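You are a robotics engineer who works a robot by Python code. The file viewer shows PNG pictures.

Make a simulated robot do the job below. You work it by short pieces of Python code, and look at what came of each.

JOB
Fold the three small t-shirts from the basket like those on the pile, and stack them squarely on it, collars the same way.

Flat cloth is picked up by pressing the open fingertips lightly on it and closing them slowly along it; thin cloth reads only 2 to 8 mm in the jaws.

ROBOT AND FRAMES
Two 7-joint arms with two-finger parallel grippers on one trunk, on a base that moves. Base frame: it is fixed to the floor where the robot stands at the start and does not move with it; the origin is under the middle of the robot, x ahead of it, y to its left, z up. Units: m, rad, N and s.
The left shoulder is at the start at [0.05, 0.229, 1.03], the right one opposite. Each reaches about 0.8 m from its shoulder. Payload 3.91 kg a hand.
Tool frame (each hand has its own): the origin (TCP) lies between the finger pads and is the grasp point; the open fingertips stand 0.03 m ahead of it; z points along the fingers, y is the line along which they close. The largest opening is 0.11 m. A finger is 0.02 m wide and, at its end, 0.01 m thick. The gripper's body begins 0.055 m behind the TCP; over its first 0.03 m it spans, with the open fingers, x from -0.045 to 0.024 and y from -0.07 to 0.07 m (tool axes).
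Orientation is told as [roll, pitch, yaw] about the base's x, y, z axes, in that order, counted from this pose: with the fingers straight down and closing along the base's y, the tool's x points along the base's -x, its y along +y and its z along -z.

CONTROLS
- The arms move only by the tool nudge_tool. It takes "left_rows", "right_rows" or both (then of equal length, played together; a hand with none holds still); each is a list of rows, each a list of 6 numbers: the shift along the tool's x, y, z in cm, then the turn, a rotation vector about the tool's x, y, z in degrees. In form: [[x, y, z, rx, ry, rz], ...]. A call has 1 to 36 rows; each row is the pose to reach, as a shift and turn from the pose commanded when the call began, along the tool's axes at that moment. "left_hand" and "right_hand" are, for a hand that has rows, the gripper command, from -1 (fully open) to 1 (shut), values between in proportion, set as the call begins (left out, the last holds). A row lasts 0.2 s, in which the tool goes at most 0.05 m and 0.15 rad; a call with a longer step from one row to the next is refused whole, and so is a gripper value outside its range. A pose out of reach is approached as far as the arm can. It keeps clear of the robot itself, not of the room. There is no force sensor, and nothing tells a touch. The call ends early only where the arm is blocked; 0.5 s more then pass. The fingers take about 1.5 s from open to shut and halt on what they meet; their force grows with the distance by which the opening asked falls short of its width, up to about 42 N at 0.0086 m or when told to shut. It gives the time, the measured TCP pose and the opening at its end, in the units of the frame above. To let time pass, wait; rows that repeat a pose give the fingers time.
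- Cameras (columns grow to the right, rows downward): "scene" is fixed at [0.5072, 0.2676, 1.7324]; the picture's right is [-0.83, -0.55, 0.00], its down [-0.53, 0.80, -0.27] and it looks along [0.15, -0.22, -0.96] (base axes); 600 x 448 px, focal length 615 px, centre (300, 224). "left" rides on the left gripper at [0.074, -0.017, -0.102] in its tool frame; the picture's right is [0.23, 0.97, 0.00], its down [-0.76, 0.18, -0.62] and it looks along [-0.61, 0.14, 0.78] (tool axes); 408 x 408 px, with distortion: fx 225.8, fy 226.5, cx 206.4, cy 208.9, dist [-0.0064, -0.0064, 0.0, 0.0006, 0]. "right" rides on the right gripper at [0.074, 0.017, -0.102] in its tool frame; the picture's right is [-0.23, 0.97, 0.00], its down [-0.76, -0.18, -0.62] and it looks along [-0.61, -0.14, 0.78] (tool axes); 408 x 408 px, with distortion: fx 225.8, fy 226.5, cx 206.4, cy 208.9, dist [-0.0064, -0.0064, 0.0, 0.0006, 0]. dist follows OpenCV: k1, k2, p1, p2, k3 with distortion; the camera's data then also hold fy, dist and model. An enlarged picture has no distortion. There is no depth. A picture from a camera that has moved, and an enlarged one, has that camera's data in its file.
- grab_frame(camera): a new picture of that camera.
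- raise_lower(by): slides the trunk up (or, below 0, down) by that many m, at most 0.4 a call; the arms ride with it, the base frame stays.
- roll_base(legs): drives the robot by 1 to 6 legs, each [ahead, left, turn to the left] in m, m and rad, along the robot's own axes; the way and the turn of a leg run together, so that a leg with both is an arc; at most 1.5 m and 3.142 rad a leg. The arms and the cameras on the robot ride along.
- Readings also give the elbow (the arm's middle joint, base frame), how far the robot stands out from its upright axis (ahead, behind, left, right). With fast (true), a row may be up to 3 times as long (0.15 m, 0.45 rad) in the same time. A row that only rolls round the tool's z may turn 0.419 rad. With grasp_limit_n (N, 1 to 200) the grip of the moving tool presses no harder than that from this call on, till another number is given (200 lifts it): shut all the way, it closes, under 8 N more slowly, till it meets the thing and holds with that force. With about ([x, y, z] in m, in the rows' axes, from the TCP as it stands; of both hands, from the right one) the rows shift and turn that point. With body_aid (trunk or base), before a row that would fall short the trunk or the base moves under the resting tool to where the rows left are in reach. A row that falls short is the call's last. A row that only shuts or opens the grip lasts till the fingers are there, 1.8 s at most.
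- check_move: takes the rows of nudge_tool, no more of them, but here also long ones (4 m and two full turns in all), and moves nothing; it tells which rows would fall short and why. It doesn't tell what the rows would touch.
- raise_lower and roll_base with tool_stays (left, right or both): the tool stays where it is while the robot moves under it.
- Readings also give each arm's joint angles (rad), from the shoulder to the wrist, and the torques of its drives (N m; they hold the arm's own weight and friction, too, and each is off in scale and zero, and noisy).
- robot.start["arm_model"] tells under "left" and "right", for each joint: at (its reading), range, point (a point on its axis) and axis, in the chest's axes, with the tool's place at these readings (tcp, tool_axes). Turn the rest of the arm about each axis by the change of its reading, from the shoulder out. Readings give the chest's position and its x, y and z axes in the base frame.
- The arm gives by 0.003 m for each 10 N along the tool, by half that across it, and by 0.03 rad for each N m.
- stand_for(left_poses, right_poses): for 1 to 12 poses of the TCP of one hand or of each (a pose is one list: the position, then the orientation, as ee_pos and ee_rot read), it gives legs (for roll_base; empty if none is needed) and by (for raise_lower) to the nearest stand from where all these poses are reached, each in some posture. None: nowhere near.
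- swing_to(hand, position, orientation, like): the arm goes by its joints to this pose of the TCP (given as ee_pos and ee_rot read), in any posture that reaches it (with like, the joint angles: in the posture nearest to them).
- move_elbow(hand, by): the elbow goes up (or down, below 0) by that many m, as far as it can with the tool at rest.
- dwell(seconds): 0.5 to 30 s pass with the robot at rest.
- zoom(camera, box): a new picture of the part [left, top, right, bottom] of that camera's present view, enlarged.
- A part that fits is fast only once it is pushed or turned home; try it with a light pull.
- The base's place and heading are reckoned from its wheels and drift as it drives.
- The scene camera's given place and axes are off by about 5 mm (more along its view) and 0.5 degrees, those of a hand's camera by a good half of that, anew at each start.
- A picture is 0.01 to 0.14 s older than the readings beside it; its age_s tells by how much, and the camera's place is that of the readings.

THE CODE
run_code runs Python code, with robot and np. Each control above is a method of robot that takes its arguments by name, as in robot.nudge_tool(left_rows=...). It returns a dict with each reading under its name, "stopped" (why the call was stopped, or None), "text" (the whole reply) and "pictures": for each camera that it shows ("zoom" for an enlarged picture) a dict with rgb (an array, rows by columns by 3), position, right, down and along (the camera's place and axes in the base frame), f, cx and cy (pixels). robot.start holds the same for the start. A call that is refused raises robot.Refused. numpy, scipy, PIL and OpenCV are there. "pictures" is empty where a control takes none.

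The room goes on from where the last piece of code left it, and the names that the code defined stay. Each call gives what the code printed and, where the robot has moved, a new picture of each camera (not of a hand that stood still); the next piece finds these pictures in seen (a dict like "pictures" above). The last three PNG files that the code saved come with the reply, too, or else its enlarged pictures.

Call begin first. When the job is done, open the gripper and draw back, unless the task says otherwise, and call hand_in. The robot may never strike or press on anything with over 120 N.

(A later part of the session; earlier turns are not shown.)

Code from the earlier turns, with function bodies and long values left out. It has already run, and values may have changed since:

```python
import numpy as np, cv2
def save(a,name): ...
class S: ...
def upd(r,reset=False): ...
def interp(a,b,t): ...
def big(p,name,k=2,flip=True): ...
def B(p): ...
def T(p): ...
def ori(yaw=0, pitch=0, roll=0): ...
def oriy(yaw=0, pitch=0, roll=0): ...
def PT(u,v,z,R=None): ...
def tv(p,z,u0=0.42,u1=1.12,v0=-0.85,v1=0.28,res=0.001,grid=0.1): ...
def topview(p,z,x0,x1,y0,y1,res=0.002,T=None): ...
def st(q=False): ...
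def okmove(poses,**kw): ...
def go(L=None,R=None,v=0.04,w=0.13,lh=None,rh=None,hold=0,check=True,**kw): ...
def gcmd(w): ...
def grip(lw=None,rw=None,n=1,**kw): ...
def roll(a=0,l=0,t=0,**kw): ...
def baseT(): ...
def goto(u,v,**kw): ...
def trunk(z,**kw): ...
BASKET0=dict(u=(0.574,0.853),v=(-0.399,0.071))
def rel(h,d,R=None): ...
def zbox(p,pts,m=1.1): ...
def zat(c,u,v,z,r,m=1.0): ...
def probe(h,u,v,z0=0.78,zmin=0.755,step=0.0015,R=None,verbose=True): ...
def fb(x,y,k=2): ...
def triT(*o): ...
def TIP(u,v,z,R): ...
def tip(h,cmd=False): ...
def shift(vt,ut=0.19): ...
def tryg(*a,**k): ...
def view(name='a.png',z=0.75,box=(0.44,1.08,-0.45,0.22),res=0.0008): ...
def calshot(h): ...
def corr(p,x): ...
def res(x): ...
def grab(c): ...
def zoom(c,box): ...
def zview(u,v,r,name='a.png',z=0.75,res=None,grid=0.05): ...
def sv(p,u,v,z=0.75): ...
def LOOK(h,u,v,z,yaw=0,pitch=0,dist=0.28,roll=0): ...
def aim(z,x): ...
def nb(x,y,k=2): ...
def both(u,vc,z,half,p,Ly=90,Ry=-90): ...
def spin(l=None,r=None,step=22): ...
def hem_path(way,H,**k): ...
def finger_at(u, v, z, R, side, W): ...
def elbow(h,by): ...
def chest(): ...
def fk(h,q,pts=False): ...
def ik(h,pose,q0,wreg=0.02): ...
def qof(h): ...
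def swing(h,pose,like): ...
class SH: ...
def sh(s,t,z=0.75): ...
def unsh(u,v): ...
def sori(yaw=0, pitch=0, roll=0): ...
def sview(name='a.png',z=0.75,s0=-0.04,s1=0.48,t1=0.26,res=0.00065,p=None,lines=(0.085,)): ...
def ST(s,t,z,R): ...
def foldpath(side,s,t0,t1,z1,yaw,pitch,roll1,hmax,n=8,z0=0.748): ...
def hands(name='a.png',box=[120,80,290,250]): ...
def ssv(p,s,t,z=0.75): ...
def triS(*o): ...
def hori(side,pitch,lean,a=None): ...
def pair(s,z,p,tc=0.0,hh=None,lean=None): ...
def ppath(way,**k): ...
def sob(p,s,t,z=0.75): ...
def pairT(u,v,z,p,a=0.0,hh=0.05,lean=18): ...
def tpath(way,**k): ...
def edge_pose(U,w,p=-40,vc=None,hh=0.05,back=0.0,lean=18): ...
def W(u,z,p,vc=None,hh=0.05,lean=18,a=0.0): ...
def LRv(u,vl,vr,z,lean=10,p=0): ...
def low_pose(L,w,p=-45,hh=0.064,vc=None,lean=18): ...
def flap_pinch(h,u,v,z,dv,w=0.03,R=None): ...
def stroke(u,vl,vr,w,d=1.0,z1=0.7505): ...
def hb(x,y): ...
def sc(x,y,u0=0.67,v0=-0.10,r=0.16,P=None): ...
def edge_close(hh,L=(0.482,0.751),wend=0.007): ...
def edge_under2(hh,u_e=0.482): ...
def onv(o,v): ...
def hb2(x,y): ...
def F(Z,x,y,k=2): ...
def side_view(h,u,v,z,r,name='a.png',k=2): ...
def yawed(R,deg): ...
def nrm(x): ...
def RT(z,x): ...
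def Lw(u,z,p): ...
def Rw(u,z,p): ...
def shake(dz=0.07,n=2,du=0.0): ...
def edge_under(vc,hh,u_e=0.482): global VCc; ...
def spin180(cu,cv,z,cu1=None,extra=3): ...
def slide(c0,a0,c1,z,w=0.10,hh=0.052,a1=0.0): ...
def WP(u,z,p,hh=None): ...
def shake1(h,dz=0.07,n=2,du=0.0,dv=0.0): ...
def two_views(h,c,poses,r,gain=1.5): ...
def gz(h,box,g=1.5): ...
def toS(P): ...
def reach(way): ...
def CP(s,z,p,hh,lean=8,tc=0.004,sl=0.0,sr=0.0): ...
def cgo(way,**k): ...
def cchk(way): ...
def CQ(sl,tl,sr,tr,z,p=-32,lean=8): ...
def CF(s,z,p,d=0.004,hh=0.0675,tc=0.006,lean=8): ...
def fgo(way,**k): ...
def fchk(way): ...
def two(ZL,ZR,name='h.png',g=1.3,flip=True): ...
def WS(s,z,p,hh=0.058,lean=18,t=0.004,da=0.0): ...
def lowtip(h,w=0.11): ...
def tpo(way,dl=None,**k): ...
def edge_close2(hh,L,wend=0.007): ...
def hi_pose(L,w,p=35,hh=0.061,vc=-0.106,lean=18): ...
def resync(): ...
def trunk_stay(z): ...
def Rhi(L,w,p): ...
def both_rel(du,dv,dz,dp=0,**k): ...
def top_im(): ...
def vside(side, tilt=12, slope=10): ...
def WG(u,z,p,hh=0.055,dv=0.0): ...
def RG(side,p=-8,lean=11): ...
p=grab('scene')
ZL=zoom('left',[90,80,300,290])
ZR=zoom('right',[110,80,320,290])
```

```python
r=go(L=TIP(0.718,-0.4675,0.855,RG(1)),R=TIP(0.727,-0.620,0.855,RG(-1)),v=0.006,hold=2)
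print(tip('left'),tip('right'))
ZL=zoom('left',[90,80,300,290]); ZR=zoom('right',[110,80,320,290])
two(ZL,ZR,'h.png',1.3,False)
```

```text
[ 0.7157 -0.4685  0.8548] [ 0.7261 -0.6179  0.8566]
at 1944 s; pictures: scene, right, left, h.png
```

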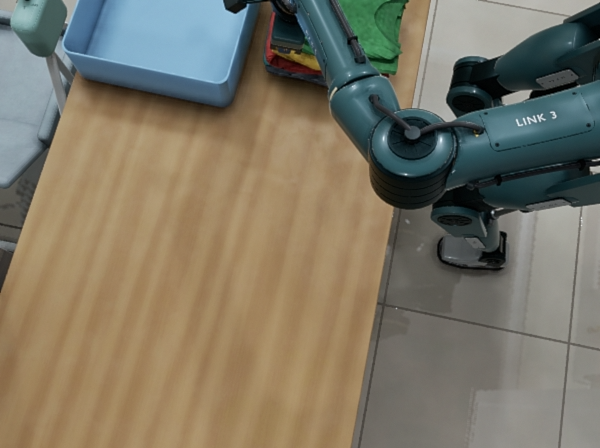

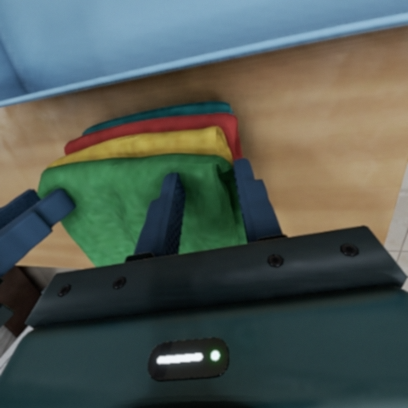

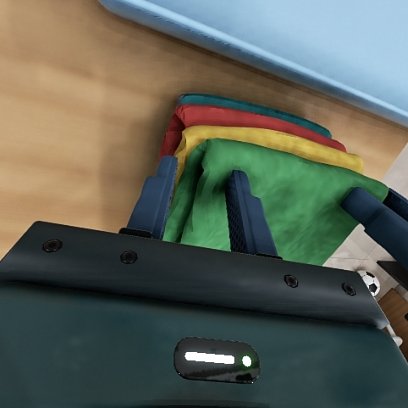

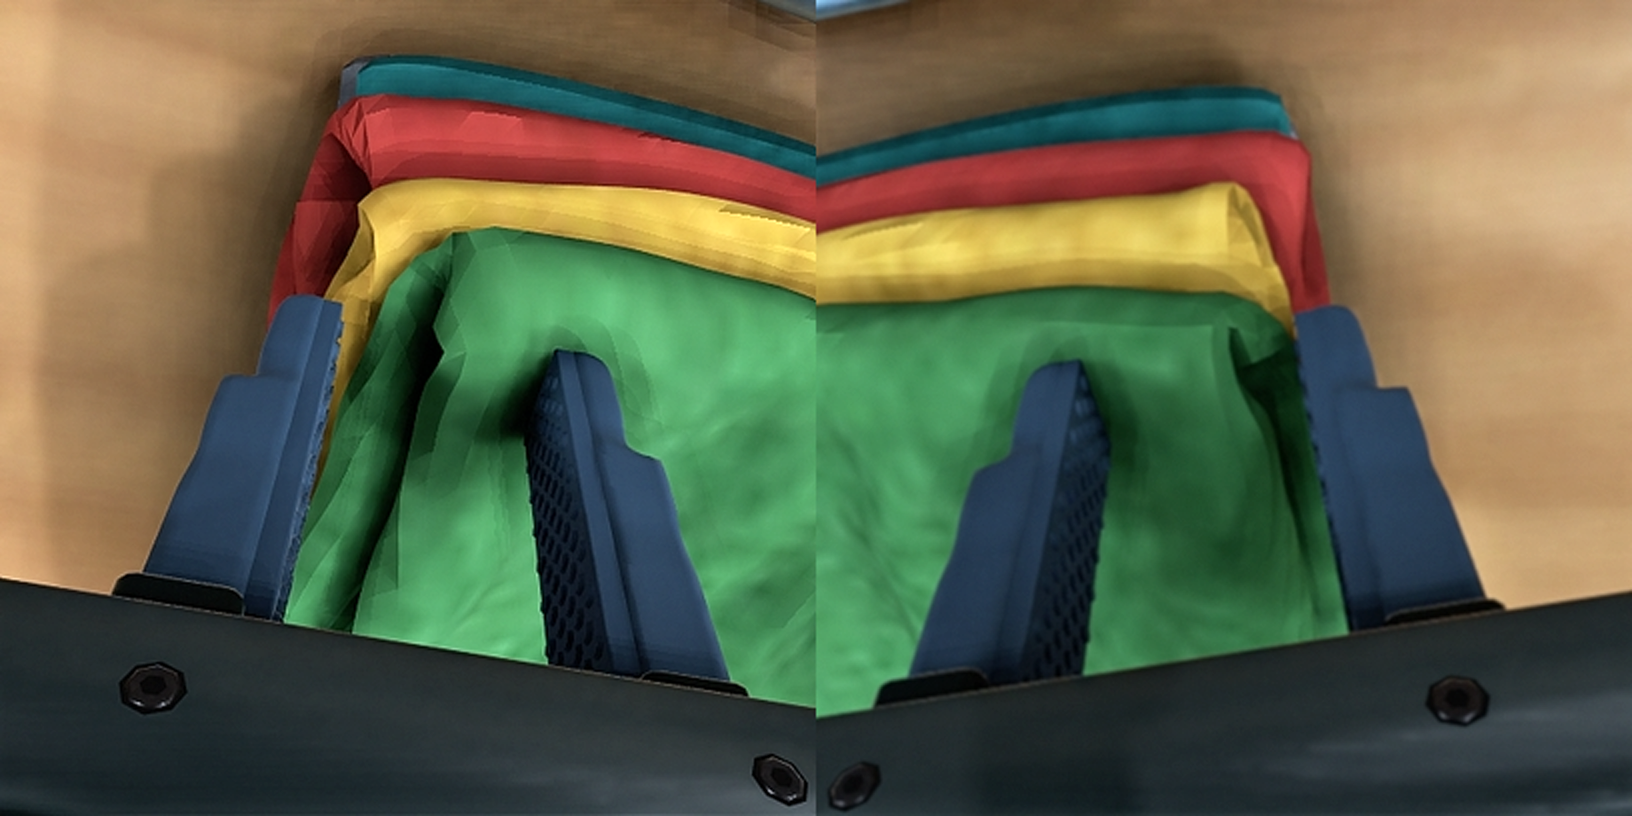

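```python
Z=zat('scene',0.715,-0.455,0.83,0.045)
save(np.clip(cv2.resize(Z['rgb'],None,fx=2,fy=2,interpolation=cv2.INTER_CUBIC)*1.5,0,255).astype(np.uint8),'a.png')
A=zoom('left',[290,110,408,228]); Bz=zoom('right',[0,110,118,228])
two(A,Bz,'b.png',1.3,False)
```

```text
at 1944 s; pictures: a.png, b.png
```

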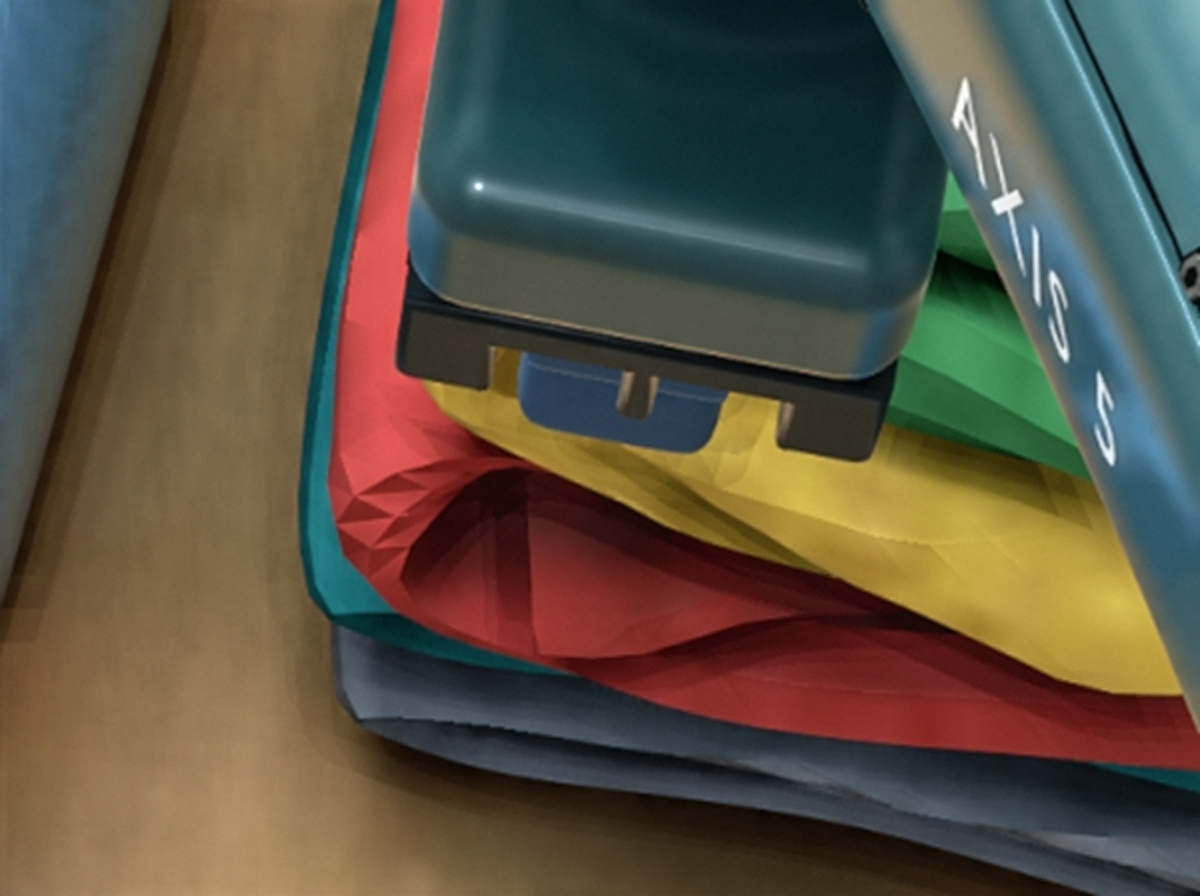

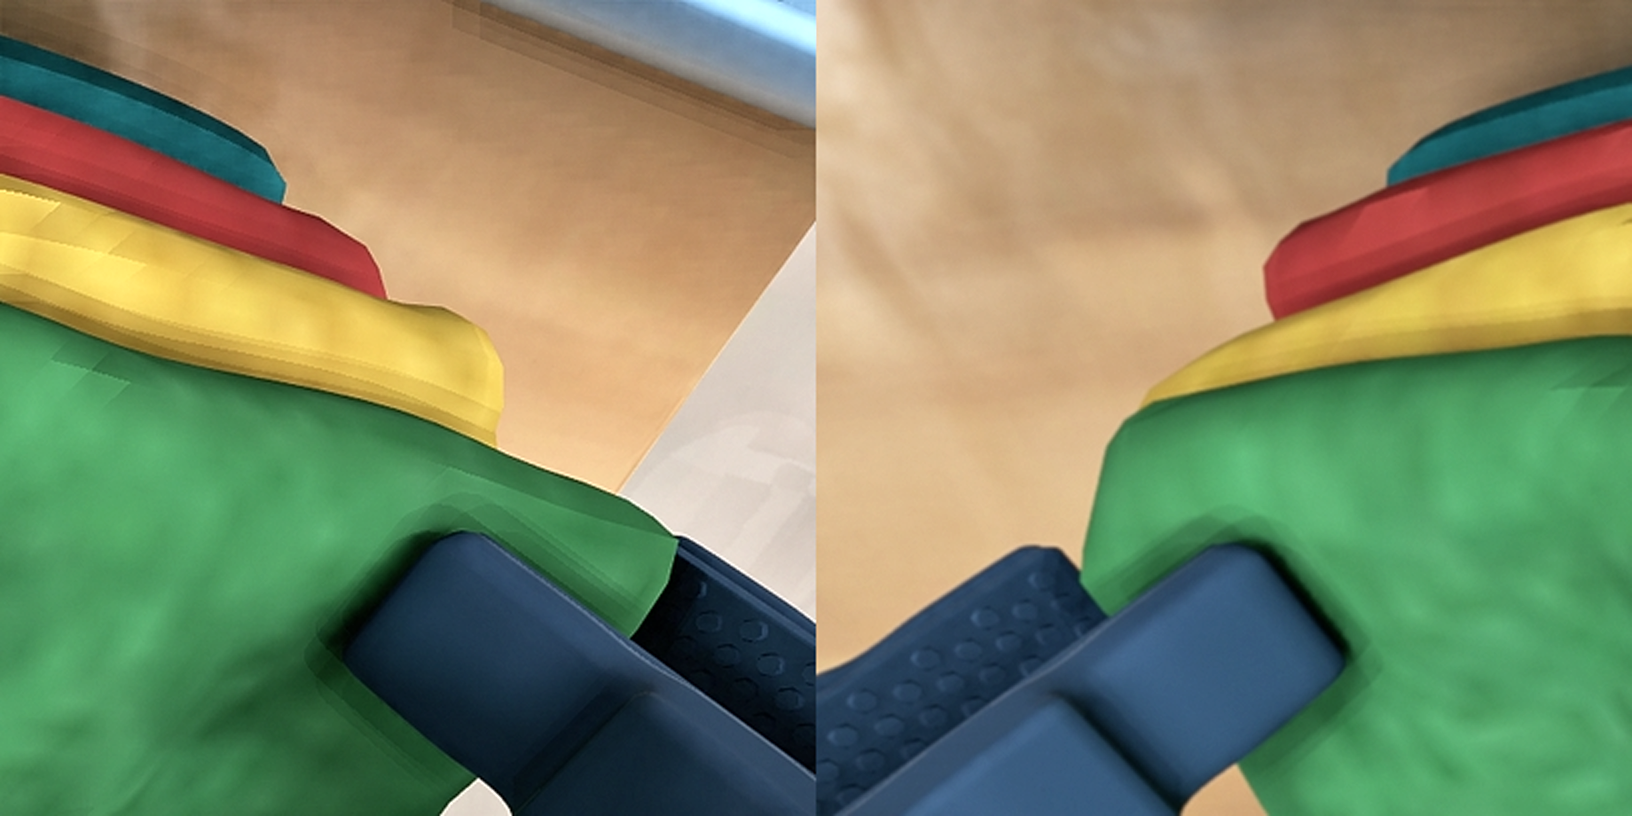

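```python
def fing(h,w=0.036):
    P,R=S.cmd[h]; t=P+0.03*R[:,2]
    a=T(t+w/2*R[:,1]); b=T(t-w/2*R[:,1]); return a,b
print(fing('left'),fing('right'))
def leanto(h,side,lean,w=0.036,d=(0,0,0)):
    a,b=fing(h,w); inner=a if side*a[1]<side*b[1] else b
    sg=1 if inner is a else -1
    R=RG(side,-8,lean)
    t=B(inner+np.array(d))-sg*w/2*R[:,1]
    return (t-0.03*R[:,2],R)
L=leanto('left',1,24,d=(0,0.0015,-0.002)); R=leanto('right',-1,24,d=(0,-0.002,-0.002))
r=go(L=L,R=R,v=0.008,w=0.05,hold=2)
print(fing('left'),fing('right')); print(tip('left'),tip('right'))
ZL=zoom('left',[90,80,300,290]); ZR=zoom('right',[110,80,320,290])
two(ZL,ZR,'h.png',1.3,False)
```

```text
(array([ 0.7192, -0.4851,  0.8584]), array([ 0.7168, -0.4499,  0.8516])) (array([ 0.7282, -0.6376,  0.8516]), array([ 0.7258, -0.6024,  0.8584]))
(array([ 0.7192, -0.4836,  0.8564]), array([ 0.7169, -0.4508,  0.8418])) (array([ 0.7281, -0.6372,  0.8418]), array([ 0.7258, -0.6044,  0.8564]))
[ 0.7161 -0.468   0.8492] [ 0.7293 -0.6205  0.8487]
at 1946 s; pictures: scene, right, left, h.png
```

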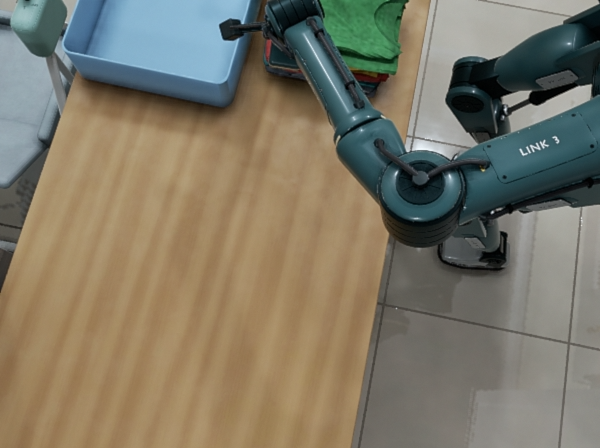

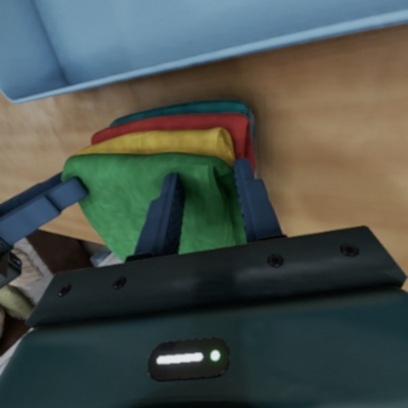

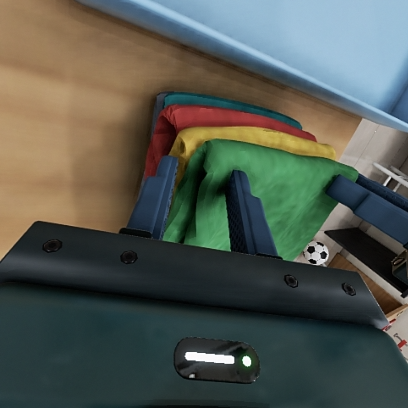

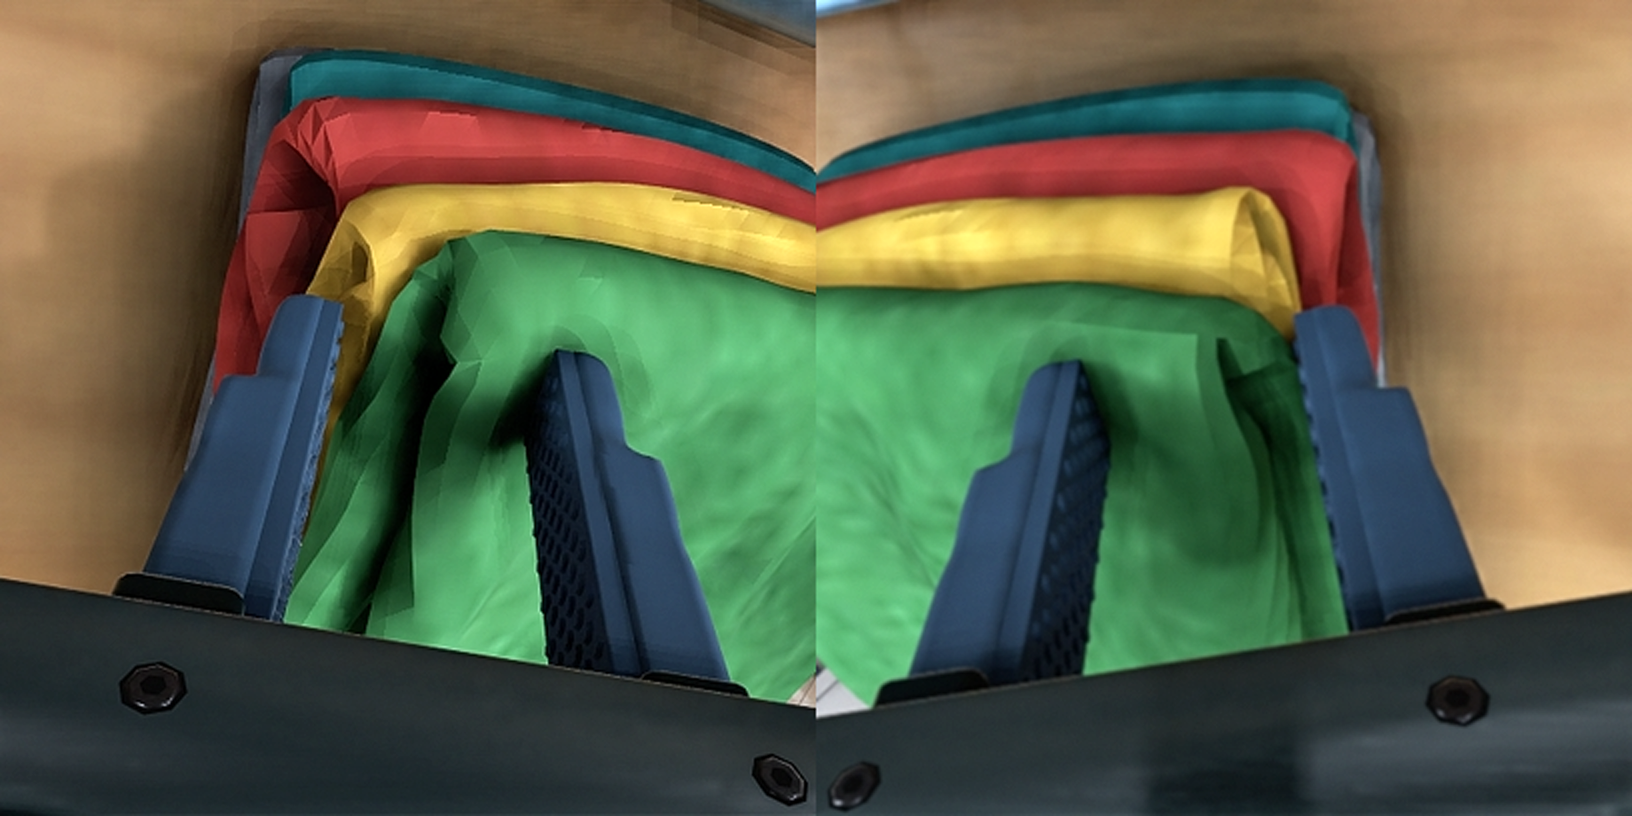

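```python
L=leanto('left',1,32,d=(0,0.002,-0.001)); R=leanto('right',-1,32,d=(0,-0.003,-0.001))
r=go(L=L,R=R,v=0.008,w=0.05,hold=2)
print(fing('left'),fing('right')); print(tip('left'),tip('right'))
ZL=zoom('left',[90,80,300,290]); ZR=zoom('right',[110,80,320,290])
two(ZL,ZR,'h0.png',1.3,False)
```

```text
(array([ 0.7192, -0.4816,  0.8554]), array([ 0.7171, -0.4512,  0.8364])) (array([ 0.7279, -0.6378,  0.8364]), array([ 0.7258, -0.6074,  0.8554]))
[ 0.7164 -0.4673  0.8464] [ 0.7272 -0.6209  0.8459]
at 1948 s; pictures: scene, right, left, h0.png
```

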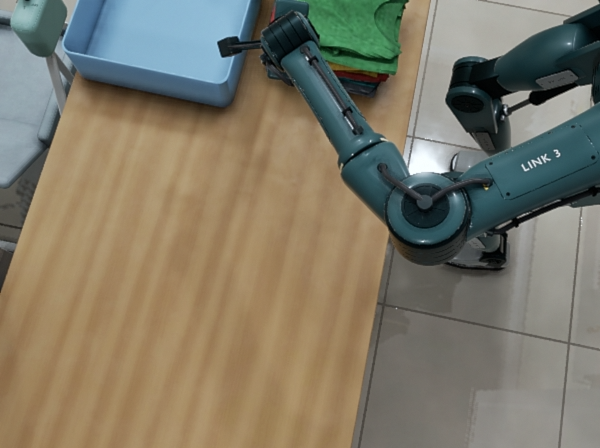

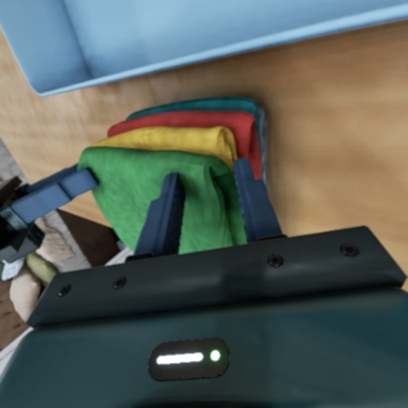

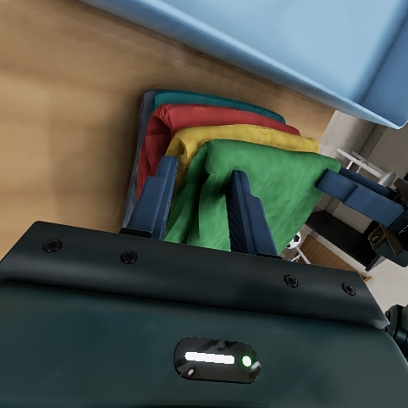

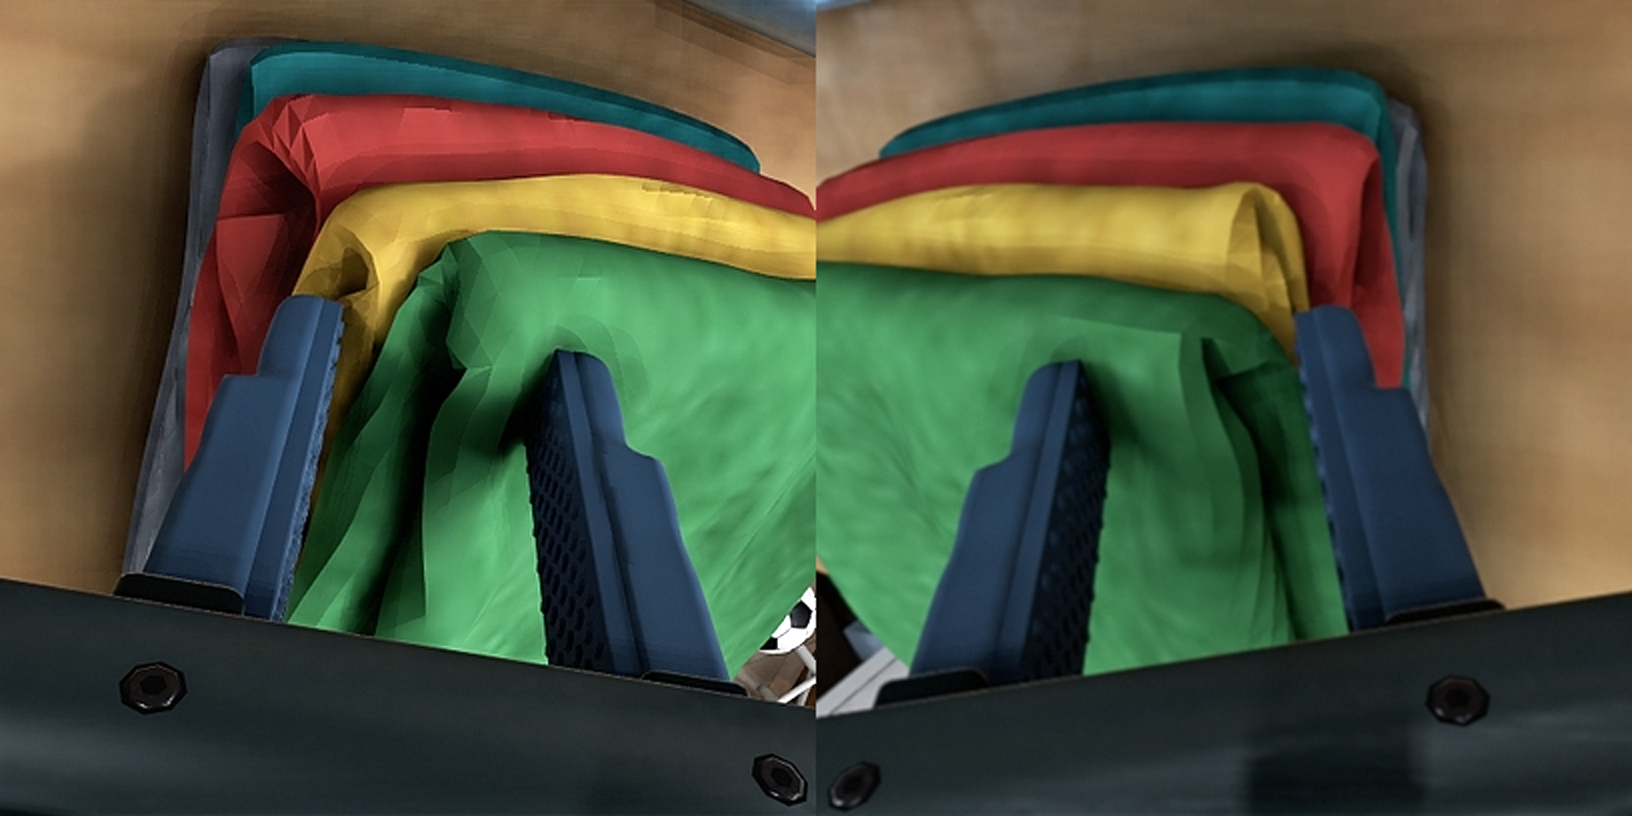

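```python
def step_close(w0,w1,k=0.8,adv=0.001,**kw):
    out={}
    for h,side,key in (('left',1,'L'),('right',-1,'R')):
        P,R=S.cmd[h]
        y=R[:,1]; ty=T(P+0.01*y)-T(P)
        sg=1 if side*ty[1]<0 else -1
        out[key]=(P+sg*y*k*(w0-w1)/2+adv*R[:,2],R)
    g=gcmd(w1) if w1>0 else 1
    return go(**out,v=0.003,lh=g,rh=g,hold=3,**kw)
r=step_close(0.036,0.022,adv=0.002)
print(tip('left'),tip('right'))
ZL=zoom('left',[90,80,300,290]); ZR=zoom('right',[110,80,320,290])
two(ZL,ZR,'h0.png',1.3,False)
```

```text
[ 0.7164 -0.472   0.8468] [ 0.7278 -0.6162  0.8485]
at 1949 s; pictures: scene, right, left, h0.png
```

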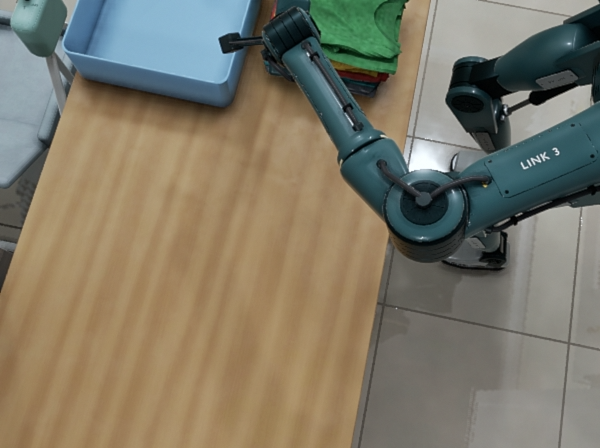

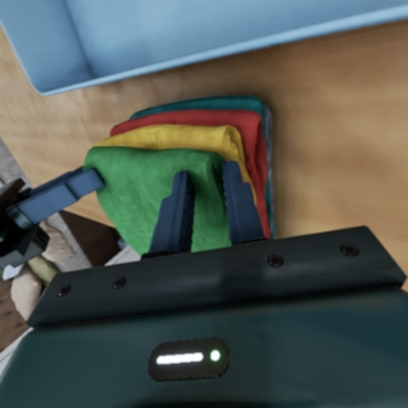

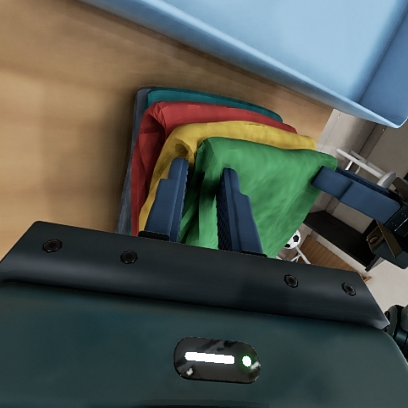

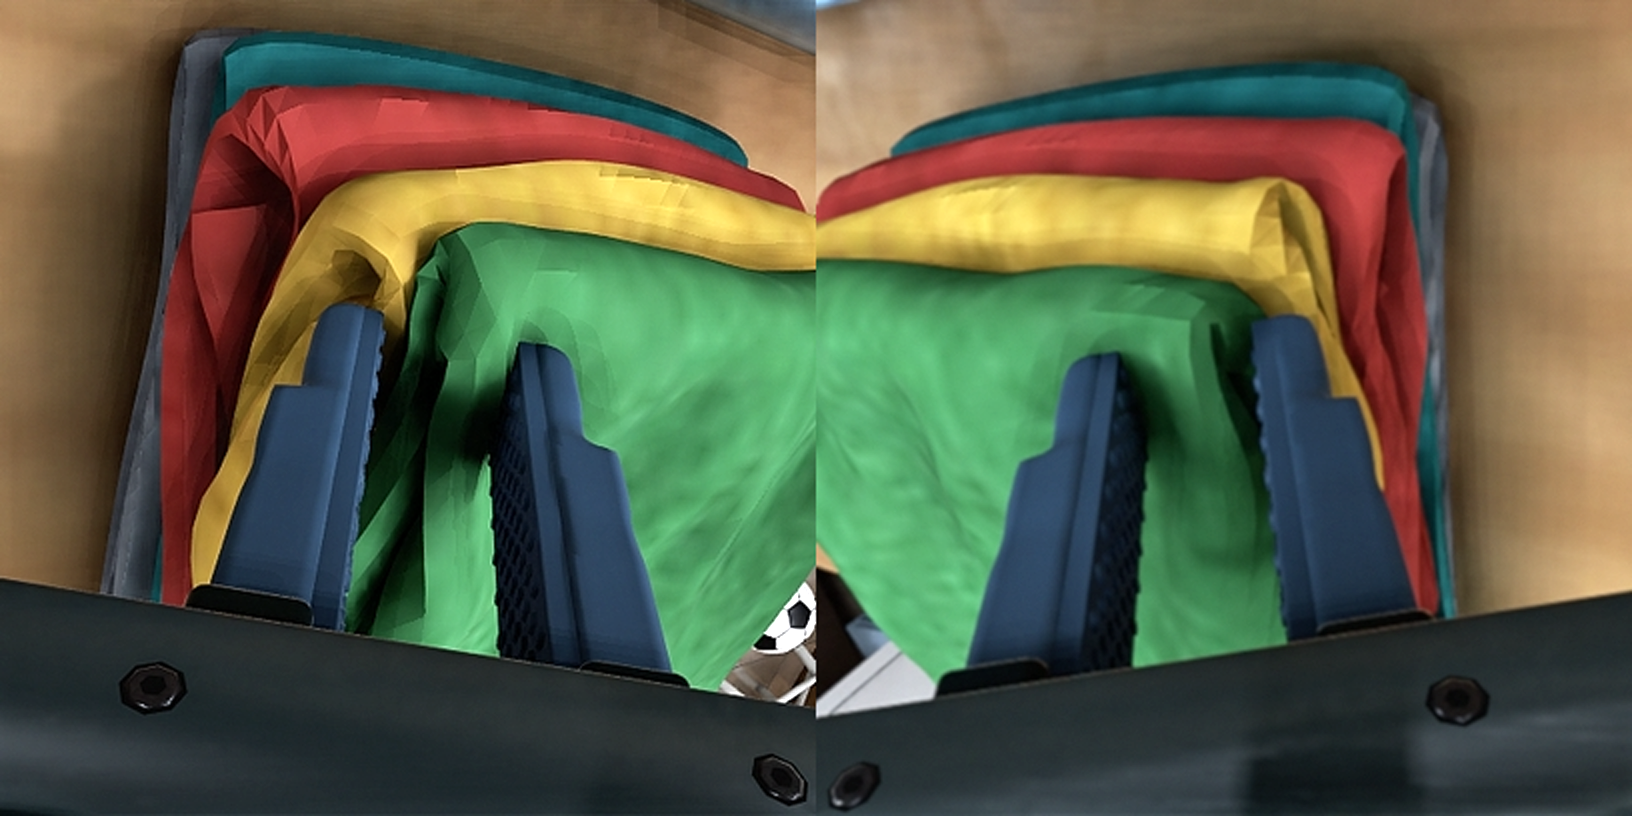

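```python
ZL=zoom('left',[155,130,245,220]); ZR=zoom('right',[170,130,260,220])
two(ZL,ZR,'h0.png',2.0,False)
```

```text
at 1949 s; pictures: h0.png
```

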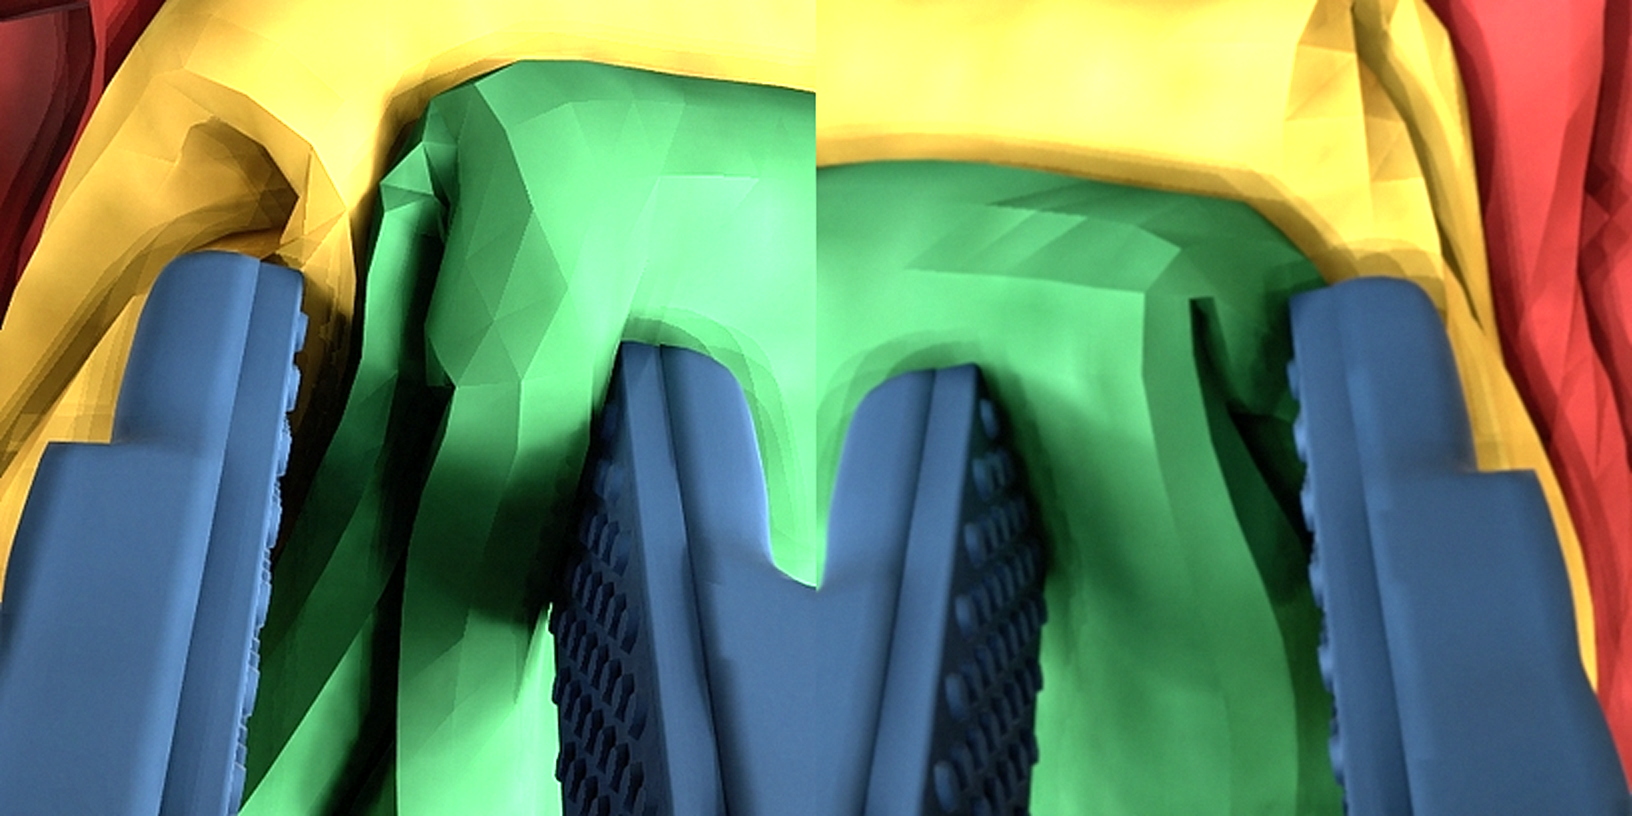

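```python
r=go(L=TIP(0.718,-0.4664,0.846,RG(1,-8,32)),v=0.003,lh=gcmd(0.036),hold=3)
r=go(L=TIP(0.718,-0.467,0.8515,RG(1,-8,27)),v=0.004,w=0.04,hold=2)
print(fing('left'),tip('left'))
A=zoom('left',[145,125,245,225])
def step1(h,w0,w1,k=0.8,adv=0.001,**kw):
    side=1 if h=='left' else -1
    P,R=S.cmd[h]; y=R[:,1]; ty=T(P+0.01*y)-T(P); sg=1 if side*ty[1]<0 else -1
    g=gcmd(w1) if w1>0 else 1
    X=(P+sg*y*k*(w0-w1)/2+adv*R[:,2],R)
    return go(L=X,v=0.003,lh=g,hold=3,**kw) if h=='left' else go(R=X,v=0.003,rh=g,hold=3,**kw)
step1('left',0.036,0.022,adv=0.001)
Bz=zoom('left',[145,125,245,225])
two(A,Bz,'h0.png',1.8,False); print(tip('left'))
```

```text
(array([ 0.7191, -0.483 ,  0.8597]), array([ 0.7169, -0.451 ,  0.8433])) [ 0.7155 -0.4694  0.8512]
[ 0.7169 -0.4739  0.8539]
at 1953 s; pictures: scene, left, h0.png
```

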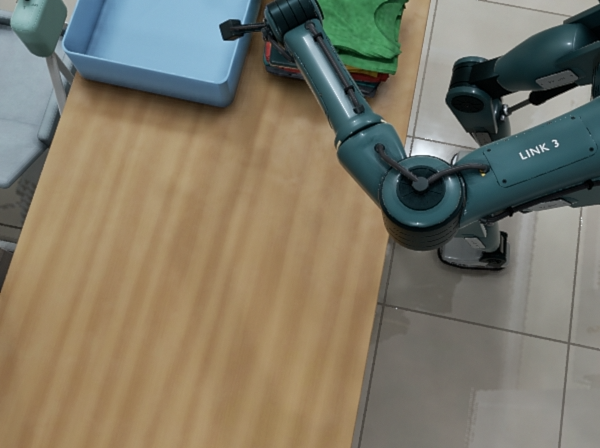

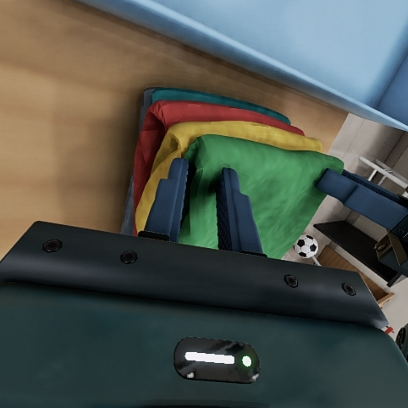

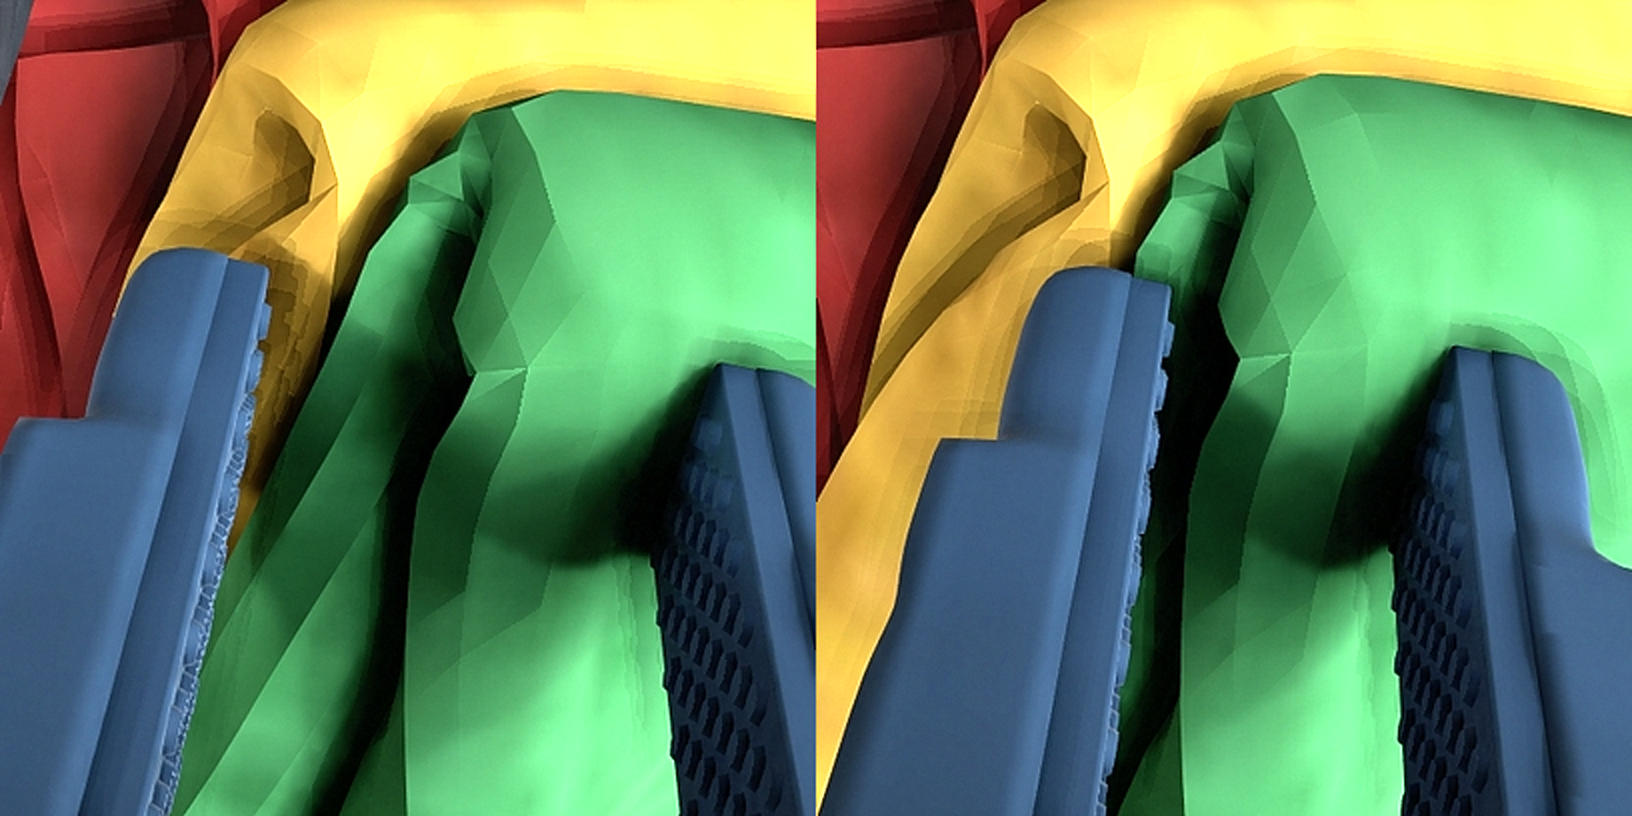

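```python
r=step_close(0.022,0.012,k=0.7,adv=0.004)
ZL=zoom('left',[150,125,250,225]); ZR=zoom('right',[165,125,265,225])
two(ZL,ZR,'h0.png',1.8,False); print(tip('left'),tip('right'))
```

```text
[ 0.7181 -0.4788  0.8521] [ 0.7273 -0.6114  0.8467]
at 1954 s; pictures: scene, right, left, h0.png
```

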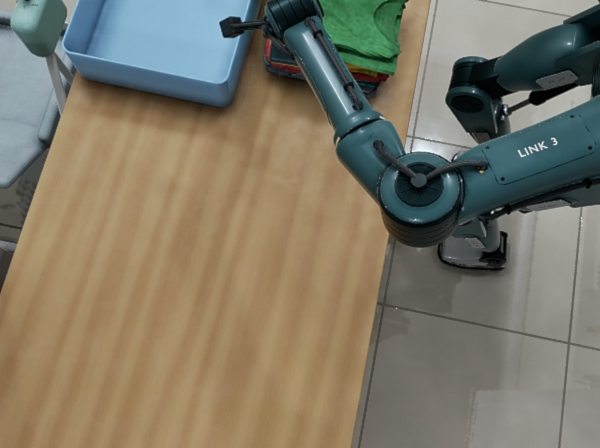

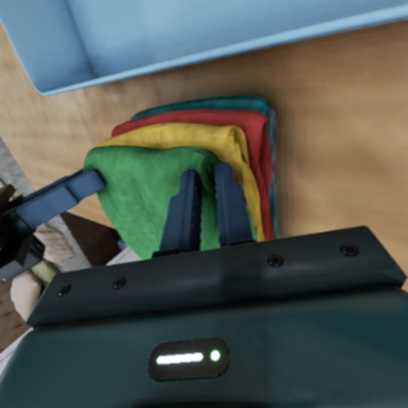

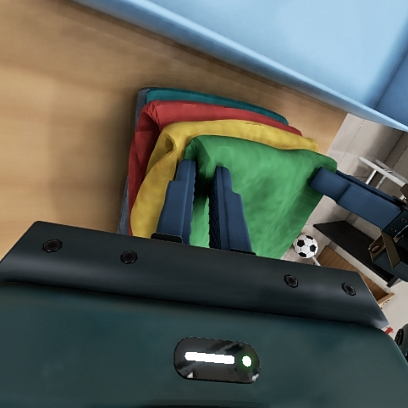

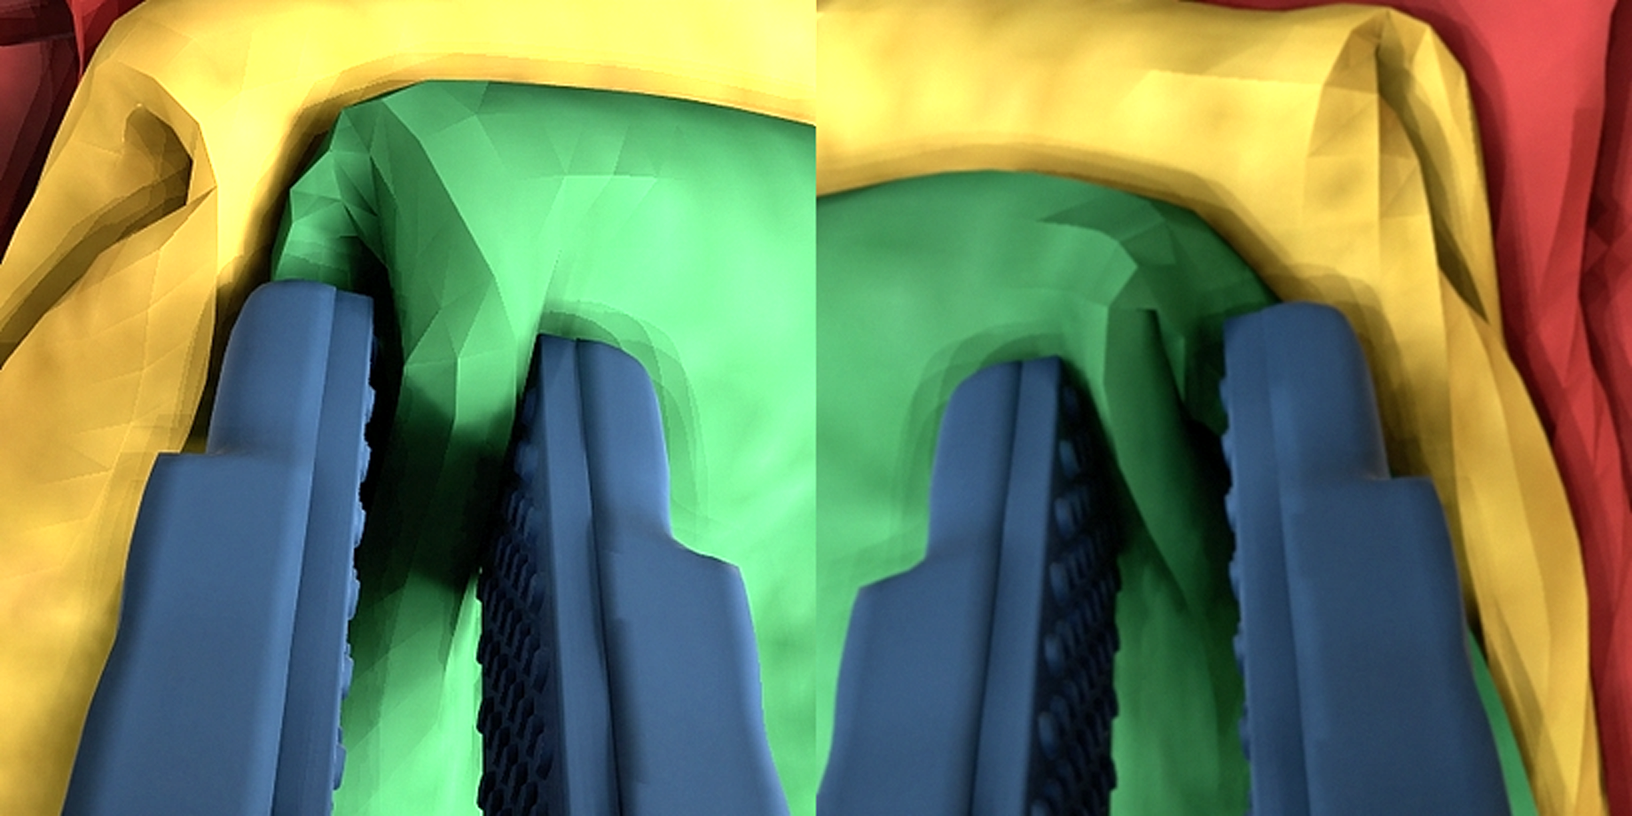

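```python
r=step_close(0.012,0.0,k=0.3,adv=0.002,grasp_limit_n=18)
r=go(L=S.cmd['left'],R=S.cmd['right'],hold=4)
print([ (k,r[k]) for k in r if 'open' in k])
print({k:(v if not isinstance(v,dict) else {a:b for a,b in v.items() if 'open' in a or 'grip' in a}) for k,v in r.items() if k in('left','right')})
both_rel(0,0,0.022,v=0.008,hold=2)
ZL=zoom('left',[130,105,270,245]); ZR=zoom('right',[145,105,285,245])
two(ZL,ZR,'h0.png',1.6,False); print(tip('left'),tip('right'))
```

```text
[]
{}
[ 0.7169 -0.4814  0.8727] [ 0.7269 -0.6082  0.8688]
at 1957 s; pictures: scene, right, left, h0.png
```

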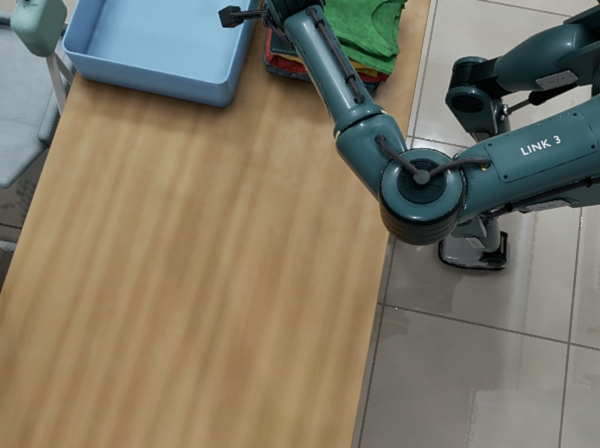

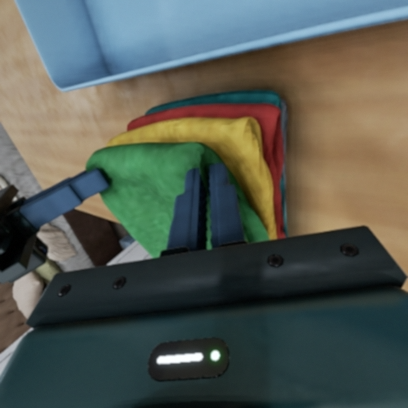

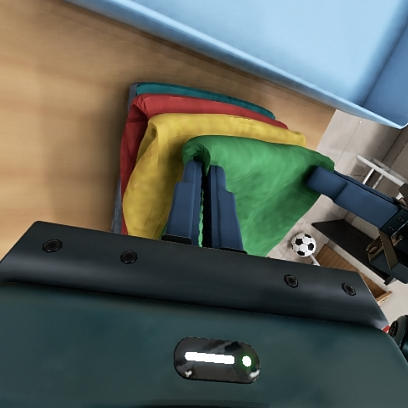

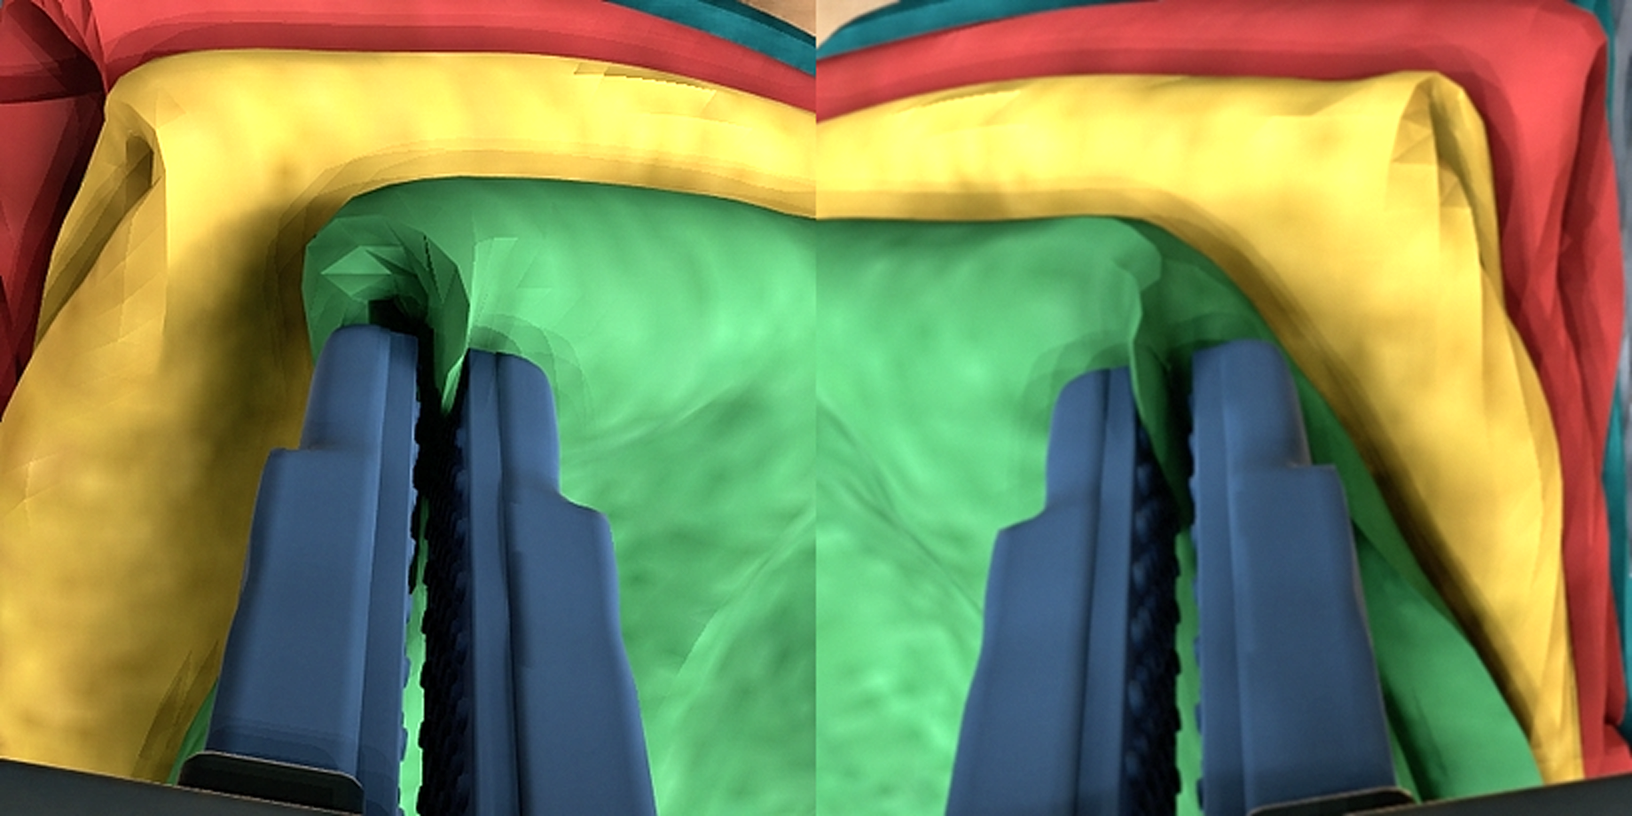

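```python
r=robot.dwell(seconds=0.5); upd(r)
print({k:r[k] for k in r if 'grip' in k or 'open' in k})
print([k for k in r])
A=zoom('left',[260,110,380,230]); Bz=zoom('right',[40,110,160,230])
two(A,Bz,'b.png',1.5,False)
Z=zat('scene',0.66,-0.455,0.83,0.11)
save(np.clip(cv2.resize(Z['rgb'],None,fx=2,fy=2,interpolation=cv2.INTER_CUBIC)*1.5,0,255).astype(np.uint8),'a.png')
```

```text
{'left_grip_width': 0.0044, 'right_grip_width': 0.0048}
['stopped', 'text', 'time_s', 'left_ee_pos', 'left_ee_rot', 'left_grip_width', 'left_joint angles', 'left_joint torques', 'left_elbow', 'right_ee_pos', 'right_ee_rot', 'right_grip_width', 'right_joint angles', 'right_joint torques', 'right_elbow', 'trunk travel left (down, up)', 'robot x, y, heading', 'stands out', 'chest position', 'chest axes', 'pictures']
at 1957 s; pictures: scene, b.png, a.png
```

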